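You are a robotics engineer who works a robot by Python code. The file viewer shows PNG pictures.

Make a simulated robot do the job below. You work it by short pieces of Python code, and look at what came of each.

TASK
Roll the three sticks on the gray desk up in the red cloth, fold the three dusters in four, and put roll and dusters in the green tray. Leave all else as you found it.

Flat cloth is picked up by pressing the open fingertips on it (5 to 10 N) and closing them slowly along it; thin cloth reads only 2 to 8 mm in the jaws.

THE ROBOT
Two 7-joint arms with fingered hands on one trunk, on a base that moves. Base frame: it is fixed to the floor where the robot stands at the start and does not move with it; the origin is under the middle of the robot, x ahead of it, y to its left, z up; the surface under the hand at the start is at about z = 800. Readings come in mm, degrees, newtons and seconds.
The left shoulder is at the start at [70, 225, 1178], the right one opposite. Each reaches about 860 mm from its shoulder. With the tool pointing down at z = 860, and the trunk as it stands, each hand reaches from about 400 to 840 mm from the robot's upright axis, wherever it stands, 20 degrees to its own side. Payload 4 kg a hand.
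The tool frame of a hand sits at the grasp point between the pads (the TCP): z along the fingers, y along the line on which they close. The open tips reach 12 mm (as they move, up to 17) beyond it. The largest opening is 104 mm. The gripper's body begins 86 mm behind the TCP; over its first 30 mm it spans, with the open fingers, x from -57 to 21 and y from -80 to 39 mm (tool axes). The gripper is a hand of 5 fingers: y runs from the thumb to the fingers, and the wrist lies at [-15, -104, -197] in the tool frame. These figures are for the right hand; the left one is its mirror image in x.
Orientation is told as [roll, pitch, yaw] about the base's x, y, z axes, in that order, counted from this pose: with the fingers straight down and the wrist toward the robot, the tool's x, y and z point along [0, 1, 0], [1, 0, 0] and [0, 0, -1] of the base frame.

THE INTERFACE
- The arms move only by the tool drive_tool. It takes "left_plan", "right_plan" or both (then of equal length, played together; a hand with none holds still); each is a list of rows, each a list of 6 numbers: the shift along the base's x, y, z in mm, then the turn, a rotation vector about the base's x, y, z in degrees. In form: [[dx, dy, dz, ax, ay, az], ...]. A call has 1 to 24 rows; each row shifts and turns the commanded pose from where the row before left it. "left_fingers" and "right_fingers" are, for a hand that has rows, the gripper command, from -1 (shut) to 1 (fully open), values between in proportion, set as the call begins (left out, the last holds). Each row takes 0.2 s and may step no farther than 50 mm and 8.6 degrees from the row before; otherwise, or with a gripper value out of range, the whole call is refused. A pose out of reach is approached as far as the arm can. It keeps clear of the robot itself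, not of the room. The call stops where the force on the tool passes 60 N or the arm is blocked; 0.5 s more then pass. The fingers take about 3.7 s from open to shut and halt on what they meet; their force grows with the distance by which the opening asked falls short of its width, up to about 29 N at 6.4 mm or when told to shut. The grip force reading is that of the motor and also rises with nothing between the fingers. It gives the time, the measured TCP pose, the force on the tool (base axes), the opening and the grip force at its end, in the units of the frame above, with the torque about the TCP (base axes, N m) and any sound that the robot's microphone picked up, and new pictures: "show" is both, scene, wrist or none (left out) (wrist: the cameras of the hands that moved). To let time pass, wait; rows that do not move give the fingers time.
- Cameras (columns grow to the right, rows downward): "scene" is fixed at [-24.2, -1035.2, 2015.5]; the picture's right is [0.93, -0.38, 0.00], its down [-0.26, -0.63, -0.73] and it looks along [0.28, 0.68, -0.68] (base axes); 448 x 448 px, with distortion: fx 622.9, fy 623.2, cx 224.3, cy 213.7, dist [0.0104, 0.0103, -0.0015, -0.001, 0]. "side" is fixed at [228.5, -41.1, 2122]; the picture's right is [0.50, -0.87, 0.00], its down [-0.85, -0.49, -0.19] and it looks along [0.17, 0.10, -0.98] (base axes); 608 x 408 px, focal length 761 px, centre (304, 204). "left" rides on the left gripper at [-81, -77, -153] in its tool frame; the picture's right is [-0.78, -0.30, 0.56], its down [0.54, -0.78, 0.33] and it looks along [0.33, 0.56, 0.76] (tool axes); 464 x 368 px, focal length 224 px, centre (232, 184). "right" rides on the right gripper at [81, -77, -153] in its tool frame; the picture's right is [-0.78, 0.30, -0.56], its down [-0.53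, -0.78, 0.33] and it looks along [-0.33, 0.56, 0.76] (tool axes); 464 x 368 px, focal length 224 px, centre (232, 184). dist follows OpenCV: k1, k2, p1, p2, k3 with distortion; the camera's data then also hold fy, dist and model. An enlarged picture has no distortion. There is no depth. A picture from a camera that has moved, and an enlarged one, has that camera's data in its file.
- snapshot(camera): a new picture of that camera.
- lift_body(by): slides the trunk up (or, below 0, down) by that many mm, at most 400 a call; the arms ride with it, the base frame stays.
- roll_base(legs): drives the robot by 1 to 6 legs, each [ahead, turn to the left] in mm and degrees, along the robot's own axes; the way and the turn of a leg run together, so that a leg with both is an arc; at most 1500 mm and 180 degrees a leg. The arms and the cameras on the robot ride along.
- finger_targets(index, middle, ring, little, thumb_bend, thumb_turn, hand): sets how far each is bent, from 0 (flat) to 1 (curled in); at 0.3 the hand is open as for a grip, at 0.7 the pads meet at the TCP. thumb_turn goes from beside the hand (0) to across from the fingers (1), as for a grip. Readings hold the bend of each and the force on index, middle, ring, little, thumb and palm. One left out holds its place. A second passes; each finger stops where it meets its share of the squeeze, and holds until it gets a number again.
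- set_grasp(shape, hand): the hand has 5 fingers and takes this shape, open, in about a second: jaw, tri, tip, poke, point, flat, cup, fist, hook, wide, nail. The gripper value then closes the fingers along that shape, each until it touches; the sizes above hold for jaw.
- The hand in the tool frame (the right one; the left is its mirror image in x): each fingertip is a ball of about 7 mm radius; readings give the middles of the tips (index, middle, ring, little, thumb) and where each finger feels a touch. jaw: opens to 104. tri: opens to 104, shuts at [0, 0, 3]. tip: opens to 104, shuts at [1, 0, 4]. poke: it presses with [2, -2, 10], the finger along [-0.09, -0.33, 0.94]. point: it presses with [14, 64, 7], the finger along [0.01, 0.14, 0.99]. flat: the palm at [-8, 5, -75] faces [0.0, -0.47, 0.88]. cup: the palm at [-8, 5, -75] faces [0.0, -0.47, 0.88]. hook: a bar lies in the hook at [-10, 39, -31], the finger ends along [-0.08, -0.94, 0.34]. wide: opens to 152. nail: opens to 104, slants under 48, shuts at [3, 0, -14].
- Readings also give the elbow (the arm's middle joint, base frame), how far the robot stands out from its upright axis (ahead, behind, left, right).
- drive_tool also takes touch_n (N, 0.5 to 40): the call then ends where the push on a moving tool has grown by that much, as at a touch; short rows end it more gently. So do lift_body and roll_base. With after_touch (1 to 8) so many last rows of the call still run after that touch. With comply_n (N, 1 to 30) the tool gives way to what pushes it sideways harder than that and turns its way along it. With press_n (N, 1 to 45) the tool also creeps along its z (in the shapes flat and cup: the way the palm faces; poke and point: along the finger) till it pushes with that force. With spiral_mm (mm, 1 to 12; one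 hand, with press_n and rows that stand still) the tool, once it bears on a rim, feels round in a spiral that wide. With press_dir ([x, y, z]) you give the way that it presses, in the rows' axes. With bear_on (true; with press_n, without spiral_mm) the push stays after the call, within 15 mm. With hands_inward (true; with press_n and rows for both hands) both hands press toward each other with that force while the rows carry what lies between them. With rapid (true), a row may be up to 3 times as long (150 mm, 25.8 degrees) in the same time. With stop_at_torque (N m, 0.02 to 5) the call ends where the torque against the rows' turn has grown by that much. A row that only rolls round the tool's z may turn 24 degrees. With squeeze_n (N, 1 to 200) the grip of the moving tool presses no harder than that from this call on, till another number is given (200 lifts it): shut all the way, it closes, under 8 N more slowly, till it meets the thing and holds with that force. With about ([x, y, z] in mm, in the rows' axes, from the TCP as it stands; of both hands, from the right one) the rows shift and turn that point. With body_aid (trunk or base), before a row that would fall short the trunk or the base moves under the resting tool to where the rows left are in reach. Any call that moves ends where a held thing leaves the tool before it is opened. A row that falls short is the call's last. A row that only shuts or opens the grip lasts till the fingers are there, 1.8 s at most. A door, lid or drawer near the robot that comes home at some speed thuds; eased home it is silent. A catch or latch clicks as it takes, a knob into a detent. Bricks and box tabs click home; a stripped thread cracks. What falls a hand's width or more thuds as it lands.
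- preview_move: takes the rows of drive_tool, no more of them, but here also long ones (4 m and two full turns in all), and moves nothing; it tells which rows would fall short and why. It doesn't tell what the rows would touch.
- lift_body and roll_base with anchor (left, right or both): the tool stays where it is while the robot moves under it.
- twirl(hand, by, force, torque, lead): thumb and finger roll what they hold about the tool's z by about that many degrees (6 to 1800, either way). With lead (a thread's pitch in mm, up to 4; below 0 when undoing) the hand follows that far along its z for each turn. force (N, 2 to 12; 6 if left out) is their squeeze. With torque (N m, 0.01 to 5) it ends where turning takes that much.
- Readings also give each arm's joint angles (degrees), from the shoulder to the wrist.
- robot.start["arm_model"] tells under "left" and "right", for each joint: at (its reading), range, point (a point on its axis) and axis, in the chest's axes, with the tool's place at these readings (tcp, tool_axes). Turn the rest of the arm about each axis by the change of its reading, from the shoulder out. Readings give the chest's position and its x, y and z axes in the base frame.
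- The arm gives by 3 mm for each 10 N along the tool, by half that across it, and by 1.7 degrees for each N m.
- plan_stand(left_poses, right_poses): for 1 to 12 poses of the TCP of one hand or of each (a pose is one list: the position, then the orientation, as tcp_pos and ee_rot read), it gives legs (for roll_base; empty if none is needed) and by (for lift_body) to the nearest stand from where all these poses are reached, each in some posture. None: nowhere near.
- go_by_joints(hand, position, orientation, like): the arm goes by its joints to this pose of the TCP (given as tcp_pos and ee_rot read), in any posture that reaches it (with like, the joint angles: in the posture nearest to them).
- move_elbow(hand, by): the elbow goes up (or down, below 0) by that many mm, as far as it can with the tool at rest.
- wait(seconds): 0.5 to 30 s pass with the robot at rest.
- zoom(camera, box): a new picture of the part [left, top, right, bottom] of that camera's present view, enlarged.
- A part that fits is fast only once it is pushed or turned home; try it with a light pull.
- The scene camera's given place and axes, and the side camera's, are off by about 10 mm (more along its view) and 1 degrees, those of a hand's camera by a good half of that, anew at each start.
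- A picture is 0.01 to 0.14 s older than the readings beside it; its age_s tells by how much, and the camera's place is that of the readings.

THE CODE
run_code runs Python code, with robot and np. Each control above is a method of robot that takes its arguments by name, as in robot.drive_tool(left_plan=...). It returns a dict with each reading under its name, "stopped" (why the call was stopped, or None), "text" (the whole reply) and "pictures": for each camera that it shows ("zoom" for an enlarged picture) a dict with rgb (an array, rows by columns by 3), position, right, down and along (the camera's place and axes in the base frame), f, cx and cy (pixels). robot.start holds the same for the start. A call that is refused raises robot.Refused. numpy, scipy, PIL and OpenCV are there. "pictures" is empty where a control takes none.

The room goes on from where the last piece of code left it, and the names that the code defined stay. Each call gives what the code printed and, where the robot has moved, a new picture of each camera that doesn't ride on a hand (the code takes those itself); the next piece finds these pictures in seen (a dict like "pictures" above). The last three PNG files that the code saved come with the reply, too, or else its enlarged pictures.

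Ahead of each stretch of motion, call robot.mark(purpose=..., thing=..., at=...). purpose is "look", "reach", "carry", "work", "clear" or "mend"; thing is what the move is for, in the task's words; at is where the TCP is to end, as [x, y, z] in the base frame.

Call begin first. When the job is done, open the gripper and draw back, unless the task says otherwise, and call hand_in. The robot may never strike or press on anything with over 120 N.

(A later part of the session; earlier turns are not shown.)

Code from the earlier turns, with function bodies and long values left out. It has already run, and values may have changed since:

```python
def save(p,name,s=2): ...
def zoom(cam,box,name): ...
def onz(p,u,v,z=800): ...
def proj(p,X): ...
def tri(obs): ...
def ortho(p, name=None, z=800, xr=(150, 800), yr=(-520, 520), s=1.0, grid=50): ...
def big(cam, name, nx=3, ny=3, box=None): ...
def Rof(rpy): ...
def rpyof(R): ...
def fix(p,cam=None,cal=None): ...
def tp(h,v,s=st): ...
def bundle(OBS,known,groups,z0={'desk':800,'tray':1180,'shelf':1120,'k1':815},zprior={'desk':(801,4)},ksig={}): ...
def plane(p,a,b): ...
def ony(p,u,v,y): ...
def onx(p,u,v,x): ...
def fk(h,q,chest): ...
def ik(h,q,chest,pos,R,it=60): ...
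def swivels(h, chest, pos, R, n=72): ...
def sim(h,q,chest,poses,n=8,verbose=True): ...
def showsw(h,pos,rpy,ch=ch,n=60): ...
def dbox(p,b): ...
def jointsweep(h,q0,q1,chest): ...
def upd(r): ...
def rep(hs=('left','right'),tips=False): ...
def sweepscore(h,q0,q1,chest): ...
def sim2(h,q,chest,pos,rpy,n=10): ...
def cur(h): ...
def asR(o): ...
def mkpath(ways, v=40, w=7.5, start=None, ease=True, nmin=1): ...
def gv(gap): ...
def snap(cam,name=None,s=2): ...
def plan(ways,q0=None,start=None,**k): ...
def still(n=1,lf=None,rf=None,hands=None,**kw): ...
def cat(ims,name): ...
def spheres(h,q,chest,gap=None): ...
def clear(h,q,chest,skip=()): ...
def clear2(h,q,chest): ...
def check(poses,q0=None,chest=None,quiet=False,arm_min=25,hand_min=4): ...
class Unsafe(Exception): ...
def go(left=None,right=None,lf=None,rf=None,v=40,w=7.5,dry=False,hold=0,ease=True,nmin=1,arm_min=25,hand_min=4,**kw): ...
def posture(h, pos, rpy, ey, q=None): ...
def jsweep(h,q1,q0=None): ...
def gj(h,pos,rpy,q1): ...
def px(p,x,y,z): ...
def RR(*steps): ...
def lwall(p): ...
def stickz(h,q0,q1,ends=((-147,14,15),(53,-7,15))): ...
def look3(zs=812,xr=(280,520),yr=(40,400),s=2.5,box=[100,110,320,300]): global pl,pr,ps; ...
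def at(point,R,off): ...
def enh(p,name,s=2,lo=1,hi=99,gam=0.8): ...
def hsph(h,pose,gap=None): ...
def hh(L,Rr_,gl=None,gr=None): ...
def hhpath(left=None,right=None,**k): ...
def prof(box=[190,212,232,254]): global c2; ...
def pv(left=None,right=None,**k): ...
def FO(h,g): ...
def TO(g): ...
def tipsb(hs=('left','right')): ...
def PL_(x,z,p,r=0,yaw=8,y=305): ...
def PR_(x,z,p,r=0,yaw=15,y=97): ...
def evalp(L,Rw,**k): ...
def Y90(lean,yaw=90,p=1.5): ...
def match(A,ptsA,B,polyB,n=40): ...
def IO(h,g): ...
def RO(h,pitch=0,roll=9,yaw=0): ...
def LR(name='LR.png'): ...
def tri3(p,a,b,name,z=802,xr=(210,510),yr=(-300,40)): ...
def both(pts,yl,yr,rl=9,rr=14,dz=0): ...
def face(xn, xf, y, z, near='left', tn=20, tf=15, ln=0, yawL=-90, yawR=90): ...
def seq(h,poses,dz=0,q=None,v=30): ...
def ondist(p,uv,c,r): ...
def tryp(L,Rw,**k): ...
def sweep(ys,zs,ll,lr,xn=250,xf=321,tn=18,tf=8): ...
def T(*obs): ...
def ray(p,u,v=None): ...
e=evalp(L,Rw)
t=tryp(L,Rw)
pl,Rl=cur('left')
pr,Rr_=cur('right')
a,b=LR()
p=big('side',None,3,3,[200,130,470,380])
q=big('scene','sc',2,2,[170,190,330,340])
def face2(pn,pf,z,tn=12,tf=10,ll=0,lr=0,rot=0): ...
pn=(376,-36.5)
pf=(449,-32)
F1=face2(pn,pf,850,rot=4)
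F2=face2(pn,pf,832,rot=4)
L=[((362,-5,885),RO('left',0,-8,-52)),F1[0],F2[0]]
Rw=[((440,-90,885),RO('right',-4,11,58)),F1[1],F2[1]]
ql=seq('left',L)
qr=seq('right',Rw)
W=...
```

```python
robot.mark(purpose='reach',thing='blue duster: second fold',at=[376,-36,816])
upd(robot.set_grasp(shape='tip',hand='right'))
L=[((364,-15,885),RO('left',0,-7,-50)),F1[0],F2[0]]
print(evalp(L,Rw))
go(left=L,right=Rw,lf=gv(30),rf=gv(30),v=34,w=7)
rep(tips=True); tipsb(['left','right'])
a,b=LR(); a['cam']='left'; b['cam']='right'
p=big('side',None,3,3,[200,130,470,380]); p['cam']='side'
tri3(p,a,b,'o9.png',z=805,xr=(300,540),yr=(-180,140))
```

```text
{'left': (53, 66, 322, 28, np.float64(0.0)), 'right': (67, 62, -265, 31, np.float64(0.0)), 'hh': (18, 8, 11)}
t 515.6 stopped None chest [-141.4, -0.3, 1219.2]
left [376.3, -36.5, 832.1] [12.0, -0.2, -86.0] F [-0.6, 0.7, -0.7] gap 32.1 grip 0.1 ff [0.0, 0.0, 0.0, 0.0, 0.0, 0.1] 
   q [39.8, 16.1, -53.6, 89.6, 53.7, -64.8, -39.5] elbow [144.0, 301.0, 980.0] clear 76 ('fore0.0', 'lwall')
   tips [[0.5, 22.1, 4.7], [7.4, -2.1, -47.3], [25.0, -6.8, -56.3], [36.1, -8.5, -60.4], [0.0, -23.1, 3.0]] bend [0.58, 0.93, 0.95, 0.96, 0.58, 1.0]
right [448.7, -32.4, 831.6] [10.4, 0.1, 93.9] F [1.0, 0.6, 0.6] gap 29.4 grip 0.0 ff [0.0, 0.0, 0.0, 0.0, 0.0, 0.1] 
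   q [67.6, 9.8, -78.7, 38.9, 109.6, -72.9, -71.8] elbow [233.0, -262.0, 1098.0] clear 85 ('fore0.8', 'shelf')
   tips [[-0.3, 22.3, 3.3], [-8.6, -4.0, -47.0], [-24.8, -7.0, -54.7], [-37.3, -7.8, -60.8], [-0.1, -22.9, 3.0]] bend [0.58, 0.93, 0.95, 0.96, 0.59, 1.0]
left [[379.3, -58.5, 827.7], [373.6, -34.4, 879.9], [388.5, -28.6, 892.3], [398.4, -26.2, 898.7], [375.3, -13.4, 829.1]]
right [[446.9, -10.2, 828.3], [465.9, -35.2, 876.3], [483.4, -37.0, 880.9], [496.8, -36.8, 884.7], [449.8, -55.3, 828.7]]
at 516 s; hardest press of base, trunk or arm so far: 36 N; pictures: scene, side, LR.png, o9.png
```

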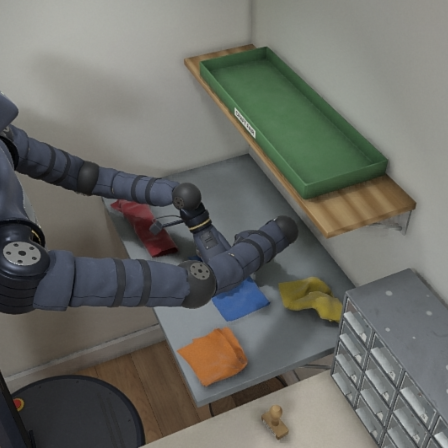

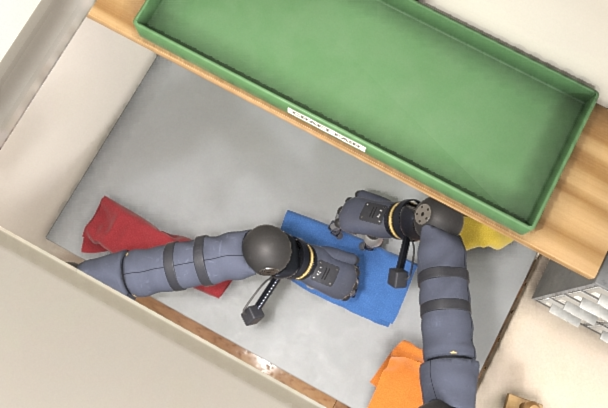

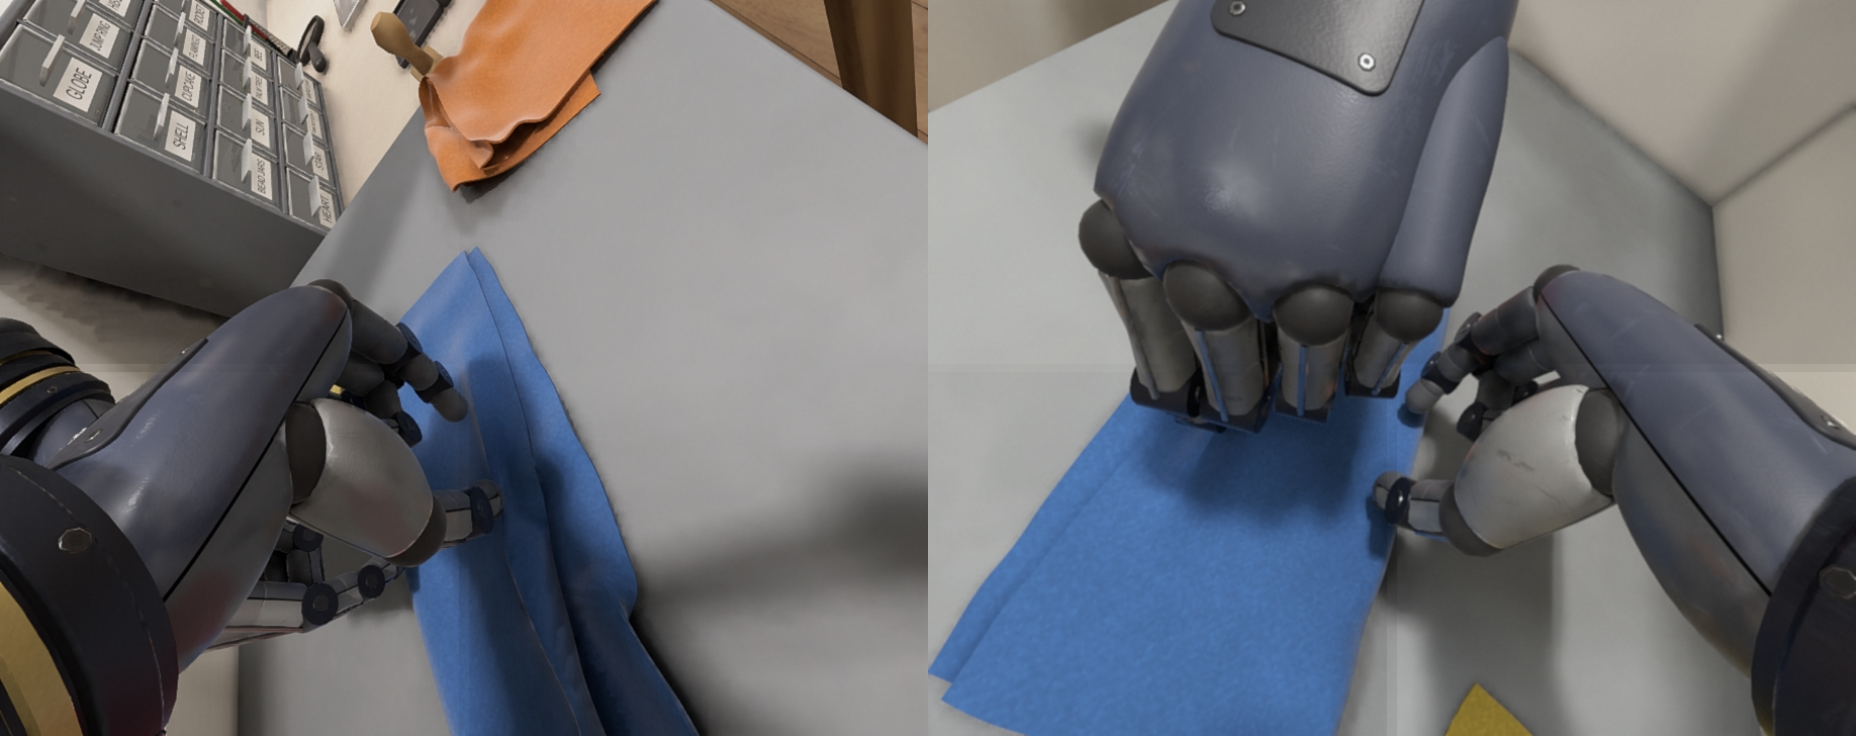

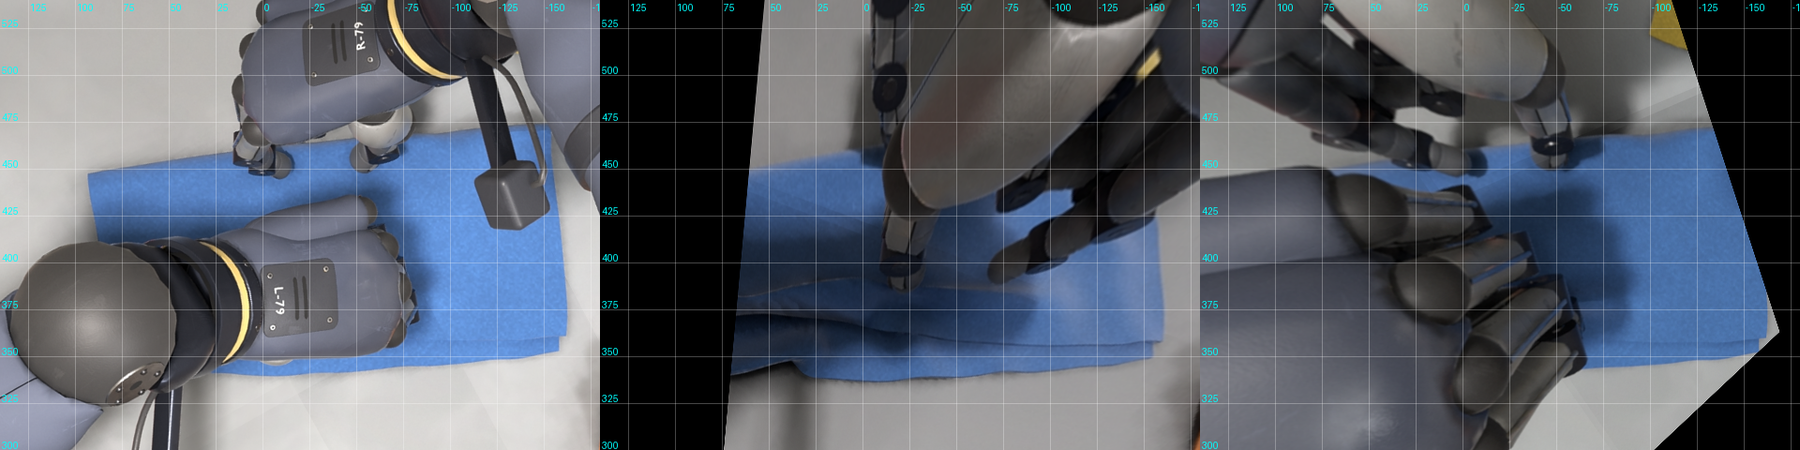

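```python
F=face2(pn,pf,818.5,rot=4,ll=1)
go(left=[F[0]],right=[F[1]],v=9)
still(6,hands=['left','right'],press_n=7,press_dir=[0,0,-1])
rep(); tipsb(['left','right'])
still(7,lf=-1,rf=-1,squeeze_n=18,press_n=7,press_dir=[0,0,-1])
rep(tips=True); tipsb(['left','right'])
a,b=LR()
za=zoom('left',[205,170,325,290],'za')
```

```text
{'left_mean force': [-0.92, 0.64, 4.27], 'right_mean force': [0.19, 0.55, 2.21], 'hardest press of base, trunk or arm so far': '36 N', 'stops so far': 2}
t 518.6 stopped None chest [-143.2, 0.3, 1219.3]
left [375.2, -36.9, 813.1] [12.5, -0.9, -85.9] F [-0.6, 0.8, 6.7] gap 22.1 grip 0.2 ff [0.1, 0.0, 0.0, 0.0, 0.0, 0.1] 
   q [38.1, 15.9, -54.0, 87.6, 53.3, -61.7, -41.6] elbow [137.0, 300.0, 973.0] clear 77 ('fore0.0', 'lwall')
right [449.2, -30.6, 813.1] [9.6, -0.1, 93.8] F [-0.2, 0.4, 5.0] gap 30.3 grip 0.1 ff [0.0, 0.1, 0.0, 0.1, 0.0, 0.0] 
   q [66.0, 7.9, -78.0, 34.9, 109.1, -71.9, -75.1] elbow [230.9, -251.0, 1089.0] clear 101 ('fore0.8', 'shelf')
left [[377.6, -54.4, 811.1], [373.1, -32.0, 863.3], [386.7, -28.7, 874.2], [395.3, -26.8, 881.5], [375.0, -20.4, 810.5]]
right [[447.5, -8.4, 809.8], [465.8, -33.6, 858.0], [483.2, -35.4, 862.9], [496.5, -35.4, 866.8], [450.3, -53.5, 810.1]]
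{'left_mean force': [-0.75, 0.49, 7.29], 'right_mean force': [1.52, -1.8, 6.7], 'hardest press of base, trunk or arm so far': '36 N', 'stops so far': 2}
t 522.0 stopped None chest [-143.4, 0.1, 1219.2]
left [374.0, -37.9, 811.8] [12.4, -1.3, -86.0] F [-2.0, 0.5, 6.7] gap 6.5 grip 18.3 ff [0.0, 0.1, 0.0, 0.1, 0.1, 0.0] 
   q [37.9, 15.9, -54.0, 87.6, 53.5, -61.4, -41.9] elbow [135.0, 300.0, 973.0] clear 77 ('fore0.0', 'lwall')
   tips [[-2.2, 5.9, 1.9], [8.5, -2.1, -58.4], [25.7, -5.1, -65.0], [37.0, -5.2, -71.4], [2.6, -6.0, 1.0]] bend [0.71, 1.0, 1.0, 1.0, 0.69, 1.0]
right [449.4, -31.5, 812.5] [9.5, 0.0, 93.8] F [1.7, -1.8, 6.8] gap 3.4 grip 17.9 ff [0.1, 0.1, 0.0, 0.0, 0.1, 0.0] 
   q [66.0, 8.0, -78.0, 34.9, 108.9, -71.9, -75.1] elbow [231.0, -252.0, 1089.0] clear 102 ('fore0.8', 'shelf')
   tips [[1.6, 7.2, 3.1], [-9.2, -1.8, -58.3], [-25.0, -5.1, -65.5], [-36.6, -5.1, -69.9], [0.8, -5.6, 2.5]] bend [0.7, 1.0, 1.0, 1.0, 0.71, 1.0]
left [[372.7, -44.0, 809.6], [369.5, -34.8, 870.6], [384.7, -30.5, 880.7], [394.3, -29.5, 889.3], [376.3, -31.7, 811.2]]
right [[446.8, -24.5, 809.7], [468.2, -32.1, 868.5], [485.1, -34.2, 873.0], [497.3, -33.4, 875.4], [448.6, -37.2, 810.2]]
za (368, 464, 3) 688.1 130.8 42.9
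at 522 s; hardest press of base, trunk or arm so far: 36 N; pictures: scene, side, LR.png, za.png
```

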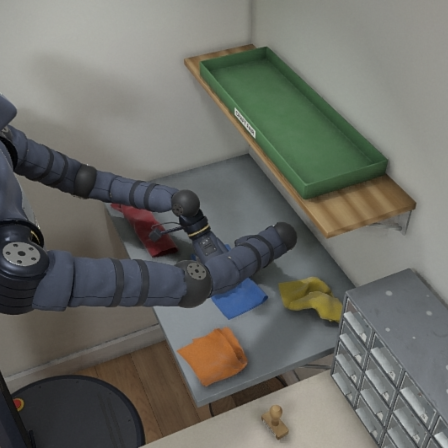

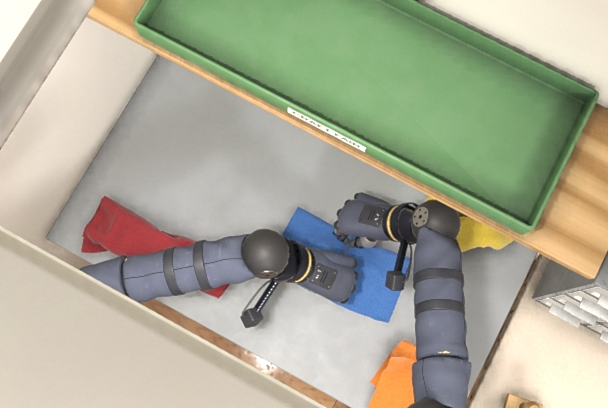

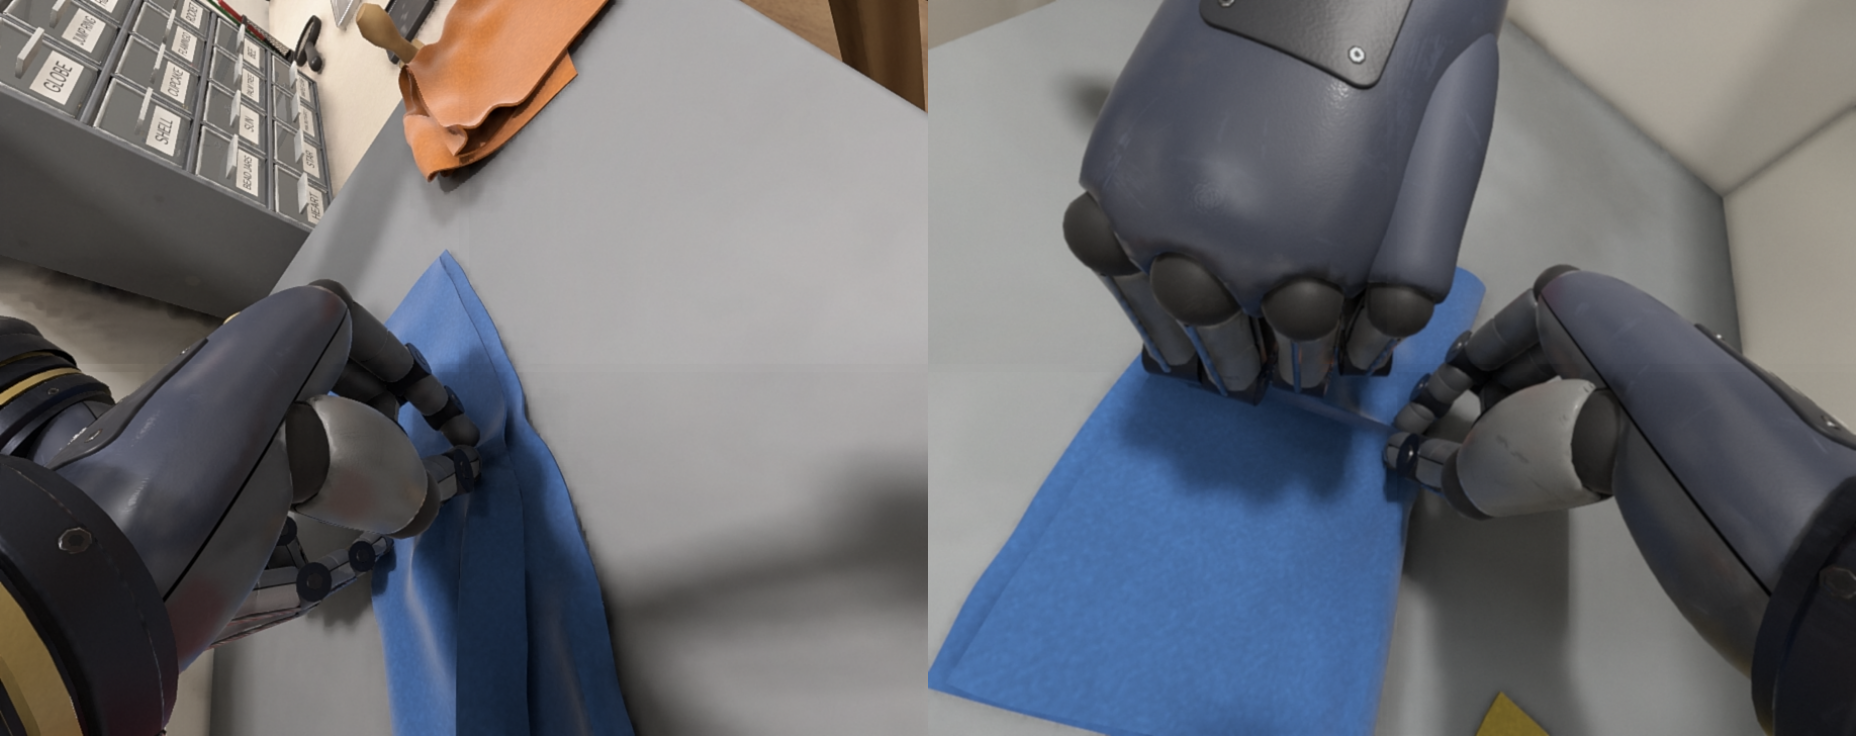

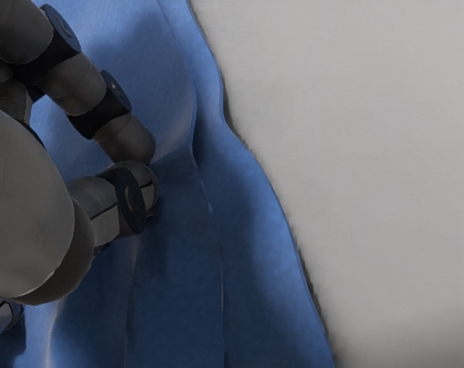

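```python
robot.mark(purpose='work',thing='blue duster: second fold',at=[333,-25,940])
W=[face2((374,-37.5),(448.5,-31.5),828,rot=4,ll=1),face2((368,-37.5),(442,-31.5),852,rot=4)]
go(left=[w[0] for w in W],right=[w[1] for w in W],v=12)
rep(tips=True)
a,b=LR()
za=zoom('left',[185,150,345,310],'za')
```

```text
t 523.5 stopped None chest [-141.3, 0.1, 1219.2]
left [369.5, -35.7, 847.3] [11.6, 0.3, -85.9] F [-0.5, -0.1, -0.6] gap 6.1 grip 18.2 ff [0.0, 0.0, 0.0, 0.0, 0.0, 0.1] 
   q [40.6, 16.5, -53.5, 92.4, 53.5, -67.5, -36.9] elbow [146.0, 303.0, 983.0] clear 73 ('fore0.0', 'lwall')
   tips [[-2.4, 5.5, 3.5], [8.5, -2.1, -58.4], [25.7, -5.1, -65.0], [37.0, -5.2, -71.4], [2.6, -6.0, 1.0]] bend [0.71, 1.0, 1.0, 1.0, 0.69, 1.0]
right [442.4, -31.6, 848.3] [10.2, 0.3, 94.3] F [1.2, -0.2, -0.3] gap 2.5 grip 18.5 ff [0.0, 0.1, 0.0, 0.0, 0.0, 0.1] 
   q [67.9, 12.5, -77.4, 45.3, 107.8, -73.3, -67.8] elbow [232.0, -277.0, 1100.1] clear 74 ('fore0.8', 'shelf')
   tips [[1.8, 7.9, 4.2], [-9.2, -1.8, -58.3], [-25.1, -3.6, -66.1], [-36.6, -5.1, -69.9], [0.8, -4.5, 3.0]] bend [0.7, 1.0, 1.0, 1.0, 0.71, 1.0]
za (368, 464, 3) 516.1 156.1 78.2
at 524 s; hardest press of base, trunk or arm so far: 36 N; pictures: scene, side, LR.png, za.png
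```

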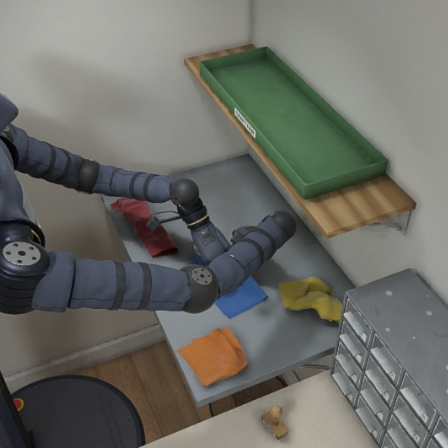

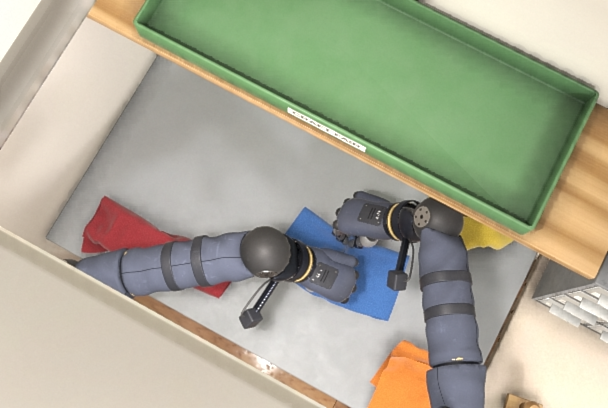

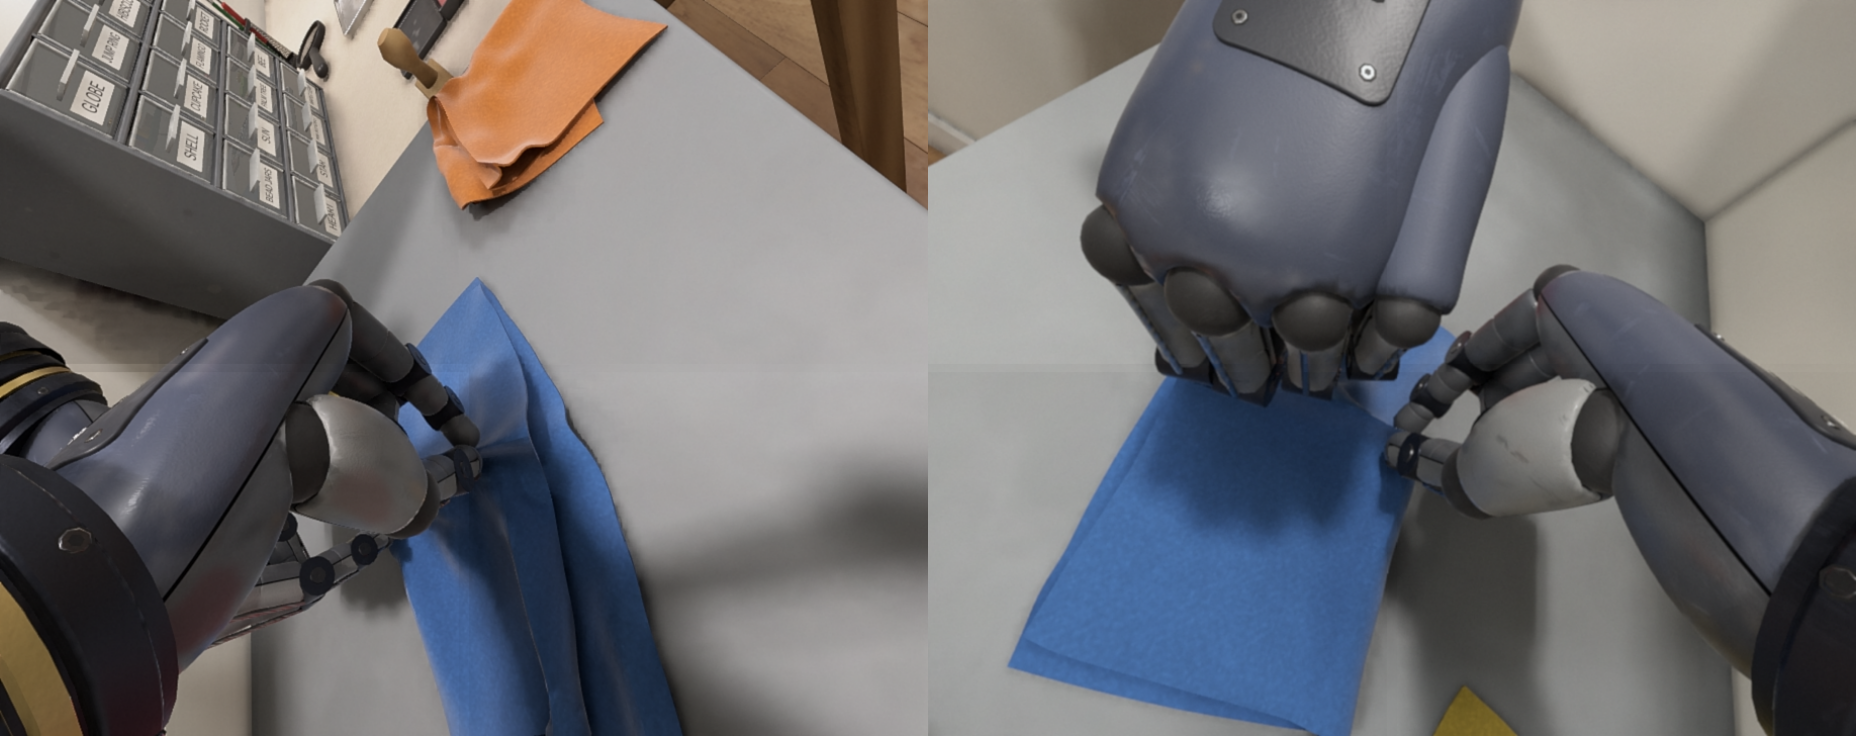

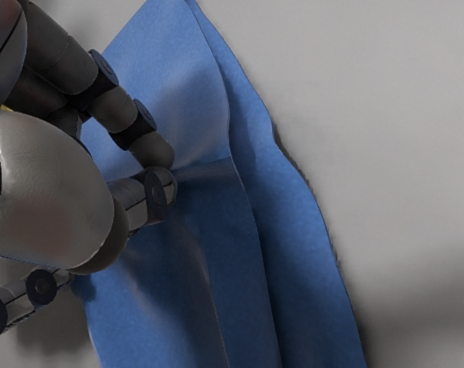

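```python
a['cam']='left'; b['cam']='right'
p=big('side',None,3,3,[200,130,470,380]); p['cam']='side'
tri3(p,a,b,'o9.png',z=803,xr=(300,500),yr=(-180,120))
q=big('scene','sc',2,2,[170,220,300,340]); q['cam']='scene'
```

```text
at 524 s; hardest press of base, trunk or arm so far: 36 N; pictures: o9.png, sc.png
```

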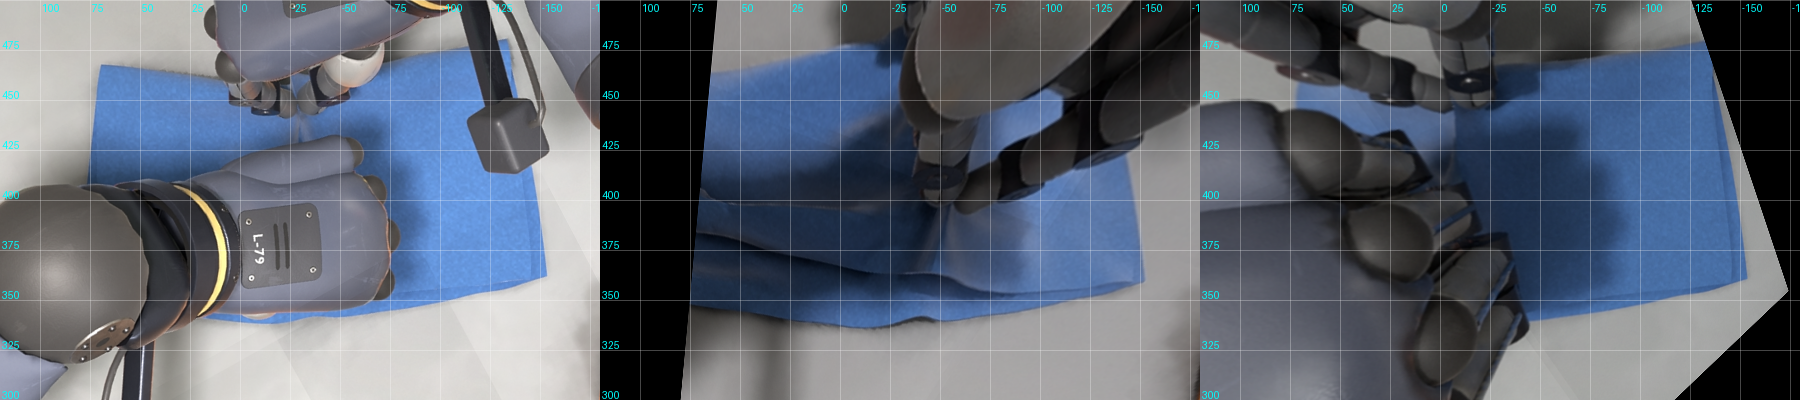

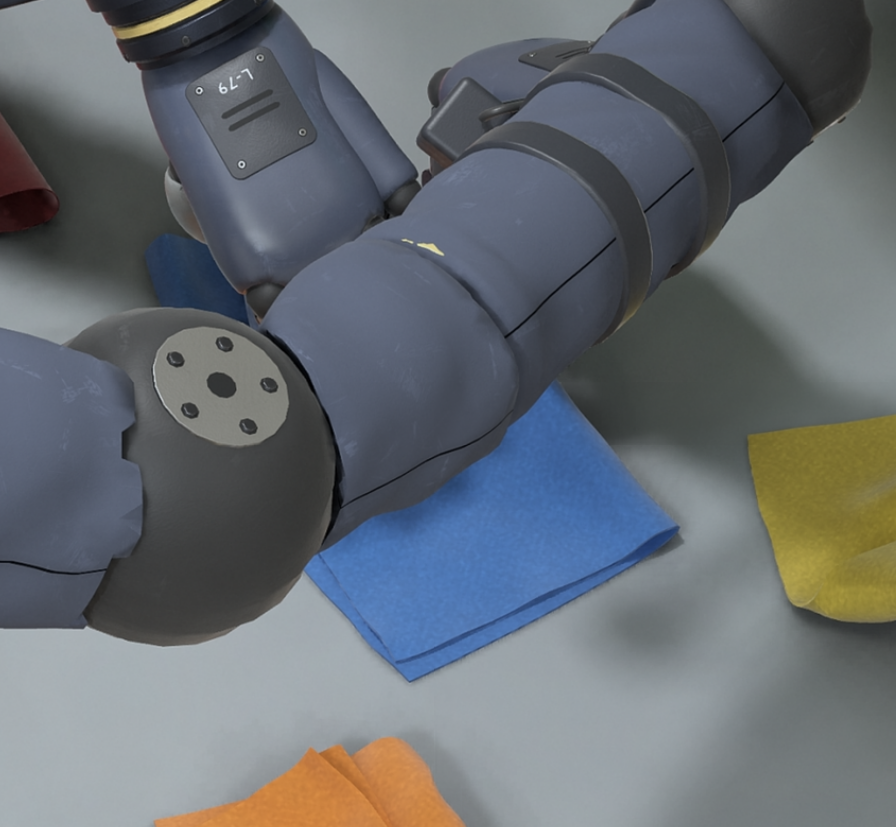

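```python
robot.mark(purpose='mend',thing='blue duster: pinch the lower layer',at=[349,-33,814])
RLn=RO('left',-1,-5,-88)
print(hh(((349,-33,813),RLn),cur('right'),30,0), hh(((376,-36,840),cur('left')[1]),cur('right'),30,0))
pl,Rl=cur('left')
go(left=[((376,-36,842),Rl)],lf=gv(30),v=1.5,ease=False,nmin=6)
go(left=[((358,-34,843),RO('left',-1,-8,-87)),((349,-33,830),RLn)],v=14)
rep(['left']); tipsb(['left'])
a=big('left','La',2,2); a['cam']='left'
za=zoom('left',[185,150,345,310],'za')
ortho(fix(a),'o10.png',z=803,xr=(310,410),yr=(-170,100),s=4,grid=10)
```

```text
(37, 3, 0) (21, 3, 4)
t 526.4 stopped None chest [-141.2, 0.0, 1219.2]
left [348.9, -32.8, 830.2] [5.1, -1.0, -88.1] F [0.0, 0.0, -0.9] gap 32.7 grip 0.1 ff [0.1, 0.0, 0.1, 0.0, 0.0, 0.0] 
   q [39.1, 16.9, -52.8, 90.1, 60.3, -68.6, -40.3] elbow [140.0, 306.0, 978.0] clear 71 ('fore0.0', 'lwall')
left [[349.1, -54.8, 825.7], [354.0, -28.3, 876.9], [369.2, -24.3, 886.8], [378.8, -23.2, 895.4], [348.6, -9.6, 826.8]]
za (368, 464, 3) 516.1 156.1 78.2
at 526 s; hardest press of base, trunk or arm so far: 36 N; pictures: scene, side, La.png, za.png, o10.png
```

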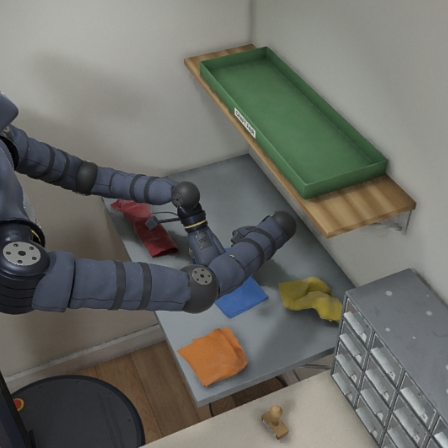

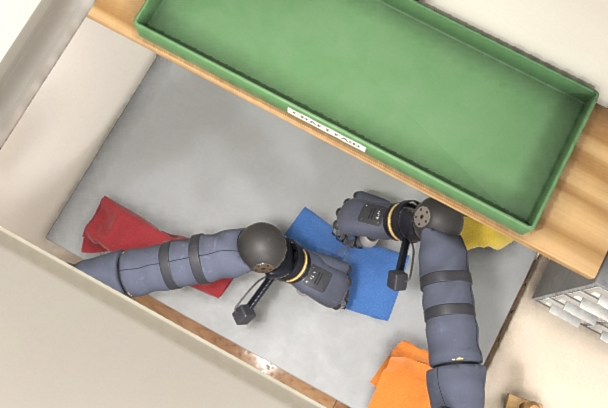

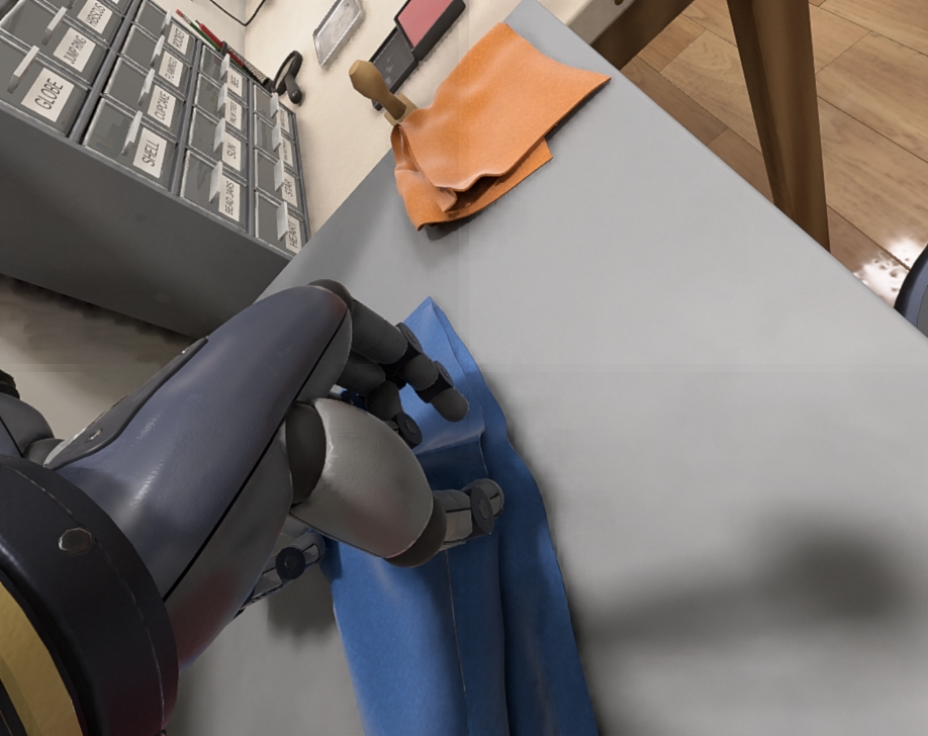

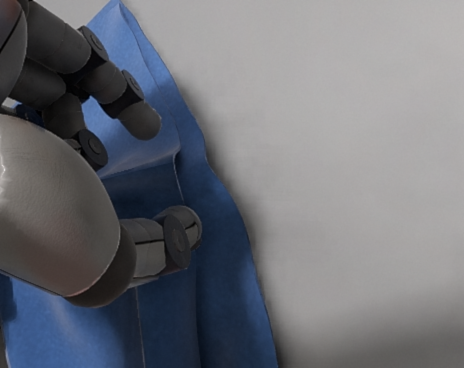

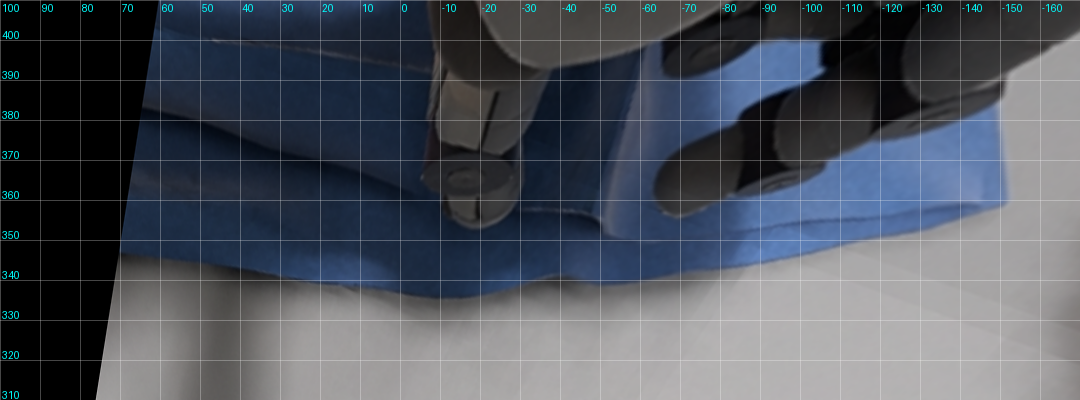

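```python
RLn=RO('left',-1.2,-5,-91)
go(left=[((338.5,-33,822),RLn),((339,-33,815.5),RLn),((346.5,-33,814.8),RLn)],v=5,ease=False)
rep(['left']); tipsb(['left'])
za=zoom('left',[205,170,305,270],'za')
still(5,hands=['left'],press_n=7,press_dir=[0,0,-1])
rep(['left']); tipsb(['left'])
still(7,lf=-1,squeeze_n=18,press_n=7,press_dir=[0,0,-1])
rep(tips=True); tipsb(['left'])
za2=zoom('left',[205,170,305,270],'za2')
```

```text
t 527.9 stopped None chest [-141.2, 0.0, 1219.2]
left [346.6, -33.0, 814.7] [5.1, -1.0, -90.7] F [-1.1, -0.1, -1.8] gap 32.7 grip 0.2 ff [0.0, 0.1, 0.0, 0.0, 0.0, 0.1] 
   q [38.6, 16.7, -53.5, 87.8, 62.0, -67.5, -44.8] elbow [138.0, 304.0, 976.0] clear 72 ('fore0.0', 'lwall')
left [[345.8, -55.0, 810.2], [351.9, -28.7, 861.4], [367.2, -25.5, 871.3], [376.9, -24.7, 879.9], [347.3, -9.8, 811.3]]
za (368, 464, 3) 825.7 147.4 51.5
{'left_mean force': [-0.32, 1.19, 4.29], 'left_touch': [None, None, None, None, [-4.3, -11.3, 10.1]], 'right_mean force': [1.13, -0.19, -0.09], 'hardest press of base, trunk or arm so far': '36 N', 'stops so far': 2}
t 529.4 stopped None chest [-142.3, 0.2, 1219.3]
left [347.1, -33.4, 811.2] [5.4, -1.2, -90.7] F [0.3, 0.8, 7.2] gap 15.9 grip 1.7 ff [0.1, 0.0, 0.0, 0.0, 3.8, 0.0] 
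   q [38.3, 16.5, -53.6, 87.2, 61.9, -66.8, -45.5] elbow [137.0, 303.0, 975.0] clear 73 ('fore0.0', 'lwall')
left [[346.0, -43.6, 809.6], [351.0, -28.2, 866.8], [366.2, -26.9, 875.9], [376.8, -24.9, 881.5], [347.7, -25.0, 809.3]]
{'left_mean force': [0.04, 1.4, 7.08], 'left_touch': [None, None, None, None, [-3.7, -11.1, 11.1]], 'right_mean force': [1.14, -0.22, 0.03], 'hardest press of base, trunk or arm so far': '36 N', 'stops so far': 2}
t 531.3 stopped None chest [-142.3, 0.4, 1219.2]
left [347.1, -33.2, 811.4] [5.4, -1.2, -90.7] F [0.2, 2.0, 7.6] gap 10.0 grip 17.9 ff [0.1, 0.1, 0.0, 0.0, 1.6, 0.0] 
   q [38.3, 16.5, -53.6, 87.2, 61.9, -66.9, -45.4] elbow [137.0, 303.0, 975.0] clear 73 ('fore0.0', 'lwall')
   tips [[-1.0, 6.9, 1.7], [8.2, -1.4, -59.4], [25.1, -3.9, -64.6], [37.0, -4.8, -70.1], [0.0, -8.4, 1.0]] bend [0.7, 1.0, 1.0, 1.0, 0.67, 1.0]
right [441.8, -31.6, 848.7] [10.2, 0.3, 94.4] F [1.1, -0.2, 0.1] gap 2.5 grip 18.4 ff [0.0, 0.0, 0.0, 0.0, 0.0, 0.0] 
   q [67.9, 12.5, -77.4, 45.2, 107.8, -73.4, -67.9] elbow [232.0, -277.0, 1100.1] clear 74 ('fore0.8', 'shelf')
   tips [[1.8, 7.9, 4.2], [-9.2, -1.8, -58.3], [-25.1, -3.6, -66.1], [-36.6, -5.1, -69.9], [0.8, -4.5, 3.0]] bend [0.7, 1.0, 1.0, 1.0, 0.71, 1.0]
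left [[346.2, -40.1, 809.8], [349.7, -30.6, 871.3], [366.1, -28.1, 878.0], [377.4, -27.2, 884.6], [347.3, -24.8, 810.2]]
za2 (368, 464, 3) 825.7 147.4 51.5
at 531 s; hardest press of base, trunk or arm so far: 36 N; pictures: scene, side, za.png, za2.png
```

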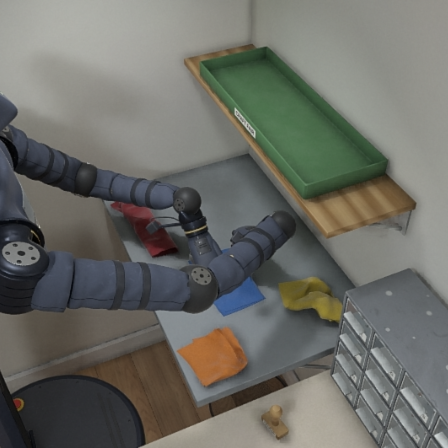

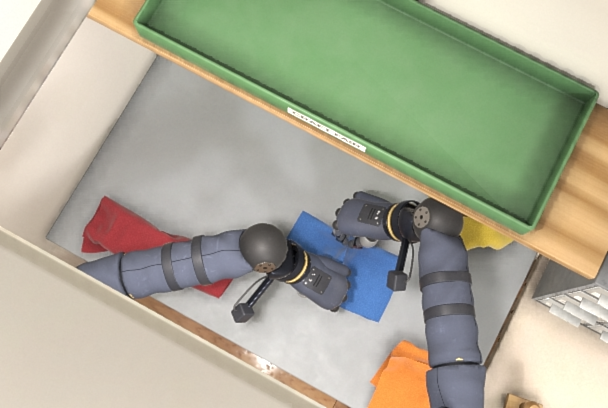

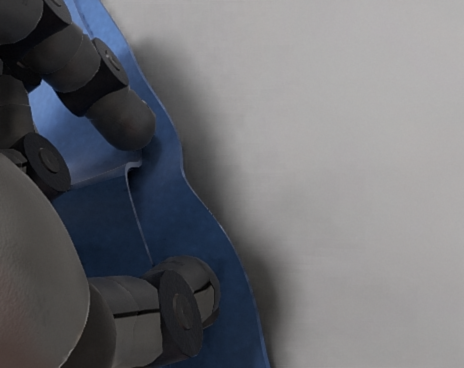

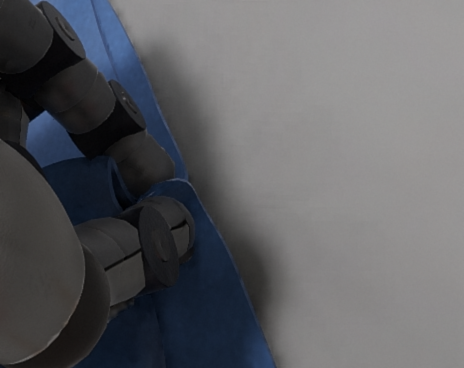

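```python
robot.mark(purpose='work',thing='blue duster: second fold',at=[340,-30,942])
def face3(pn,pf,zn,zf=None,ll=0,lr=0,tn=6,tf=9,rl=0,rr=0):
    return ((pn[0],pn[1],zn),RO('left',-ll,-tn,-90+rl)),((pf[0],pf[1],zn if zf is None else zf),RO('right',lr,tf,90+rr))
W=[face3((345,-33),(441,-31.5),838,852,rr=4),face3((325,-33),(422,-31),880,rr=3),face3((285,-30),(382,-29),922,rr=1,lr=-6,ll=-4)]
print(evalp([w[0] for w in W],[w[1] for w in W]))
go(left=[w[0] for w in W],right=[w[1] for w in W],v=15)
rep(tips=True)
a,b=LR(); a['cam']='left'; b['cam']='right'
za=zoom('left',[185,150,365,330],'za')
```

```text
{'left': (61, 64, 316, 31, np.float64(0.0)), 'right': (64, 41, -283, 37, np.float64(0.0)), 'hh': (36, 3, 0)}
t 533.8 stopped None chest [-141.1, -0.1, 1219.4]
left [284.7, -29.5, 917.0] [5.6, 4.2, -90.0] F [0.9, -0.6, -2.1] gap 9.8 grip 18.3 ff [0.1, 0.1, 0.1, 0.0, 0.0, 0.1] 
   q [43.6, 18.9, -53.9, 110.0, 58.7, -83.6, -23.4] elbow [156.0, 317.0, 998.0] clear 60 ('fore0.0', 'lwall')
   tips [[-1.0, 6.9, 1.7], [8.2, -1.4, -59.4], [25.1, -3.9, -64.6], [37.0, -4.8, -70.1], [0.0, -8.4, 1.0]] bend [0.71, 1.0, 1.0, 1.0, 0.67, 1.0]
right [382.5, -29.4, 922.1] [9.1, -6.4, 90.7] F [2.1, -0.4, -0.5] gap 2.5 grip 18.6 ff [0.1, 0.0, 0.1, 0.0, 0.0, 0.0] 
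   q [67.6, 29.1, -75.1, 78.9, 108.5, -65.4, -49.6] elbow [205.0, -369.0, 1111.0] clear 41 ('hand14', 'shelf')
   tips [[1.8, 7.9, 4.2], [-9.2, -1.8, -58.3], [-25.1, -3.6, -66.1], [-36.6, -5.1, -69.9], [0.8, -4.5, 3.0]] bend [0.7, 1.0, 1.0, 1.0, 0.71, 1.0]
za (368, 464, 3) 458.7 144.1 69.5
at 535 s; hardest press of base, trunk or arm so far: 36 N; pictures: scene, side, LR.png, za.png
```

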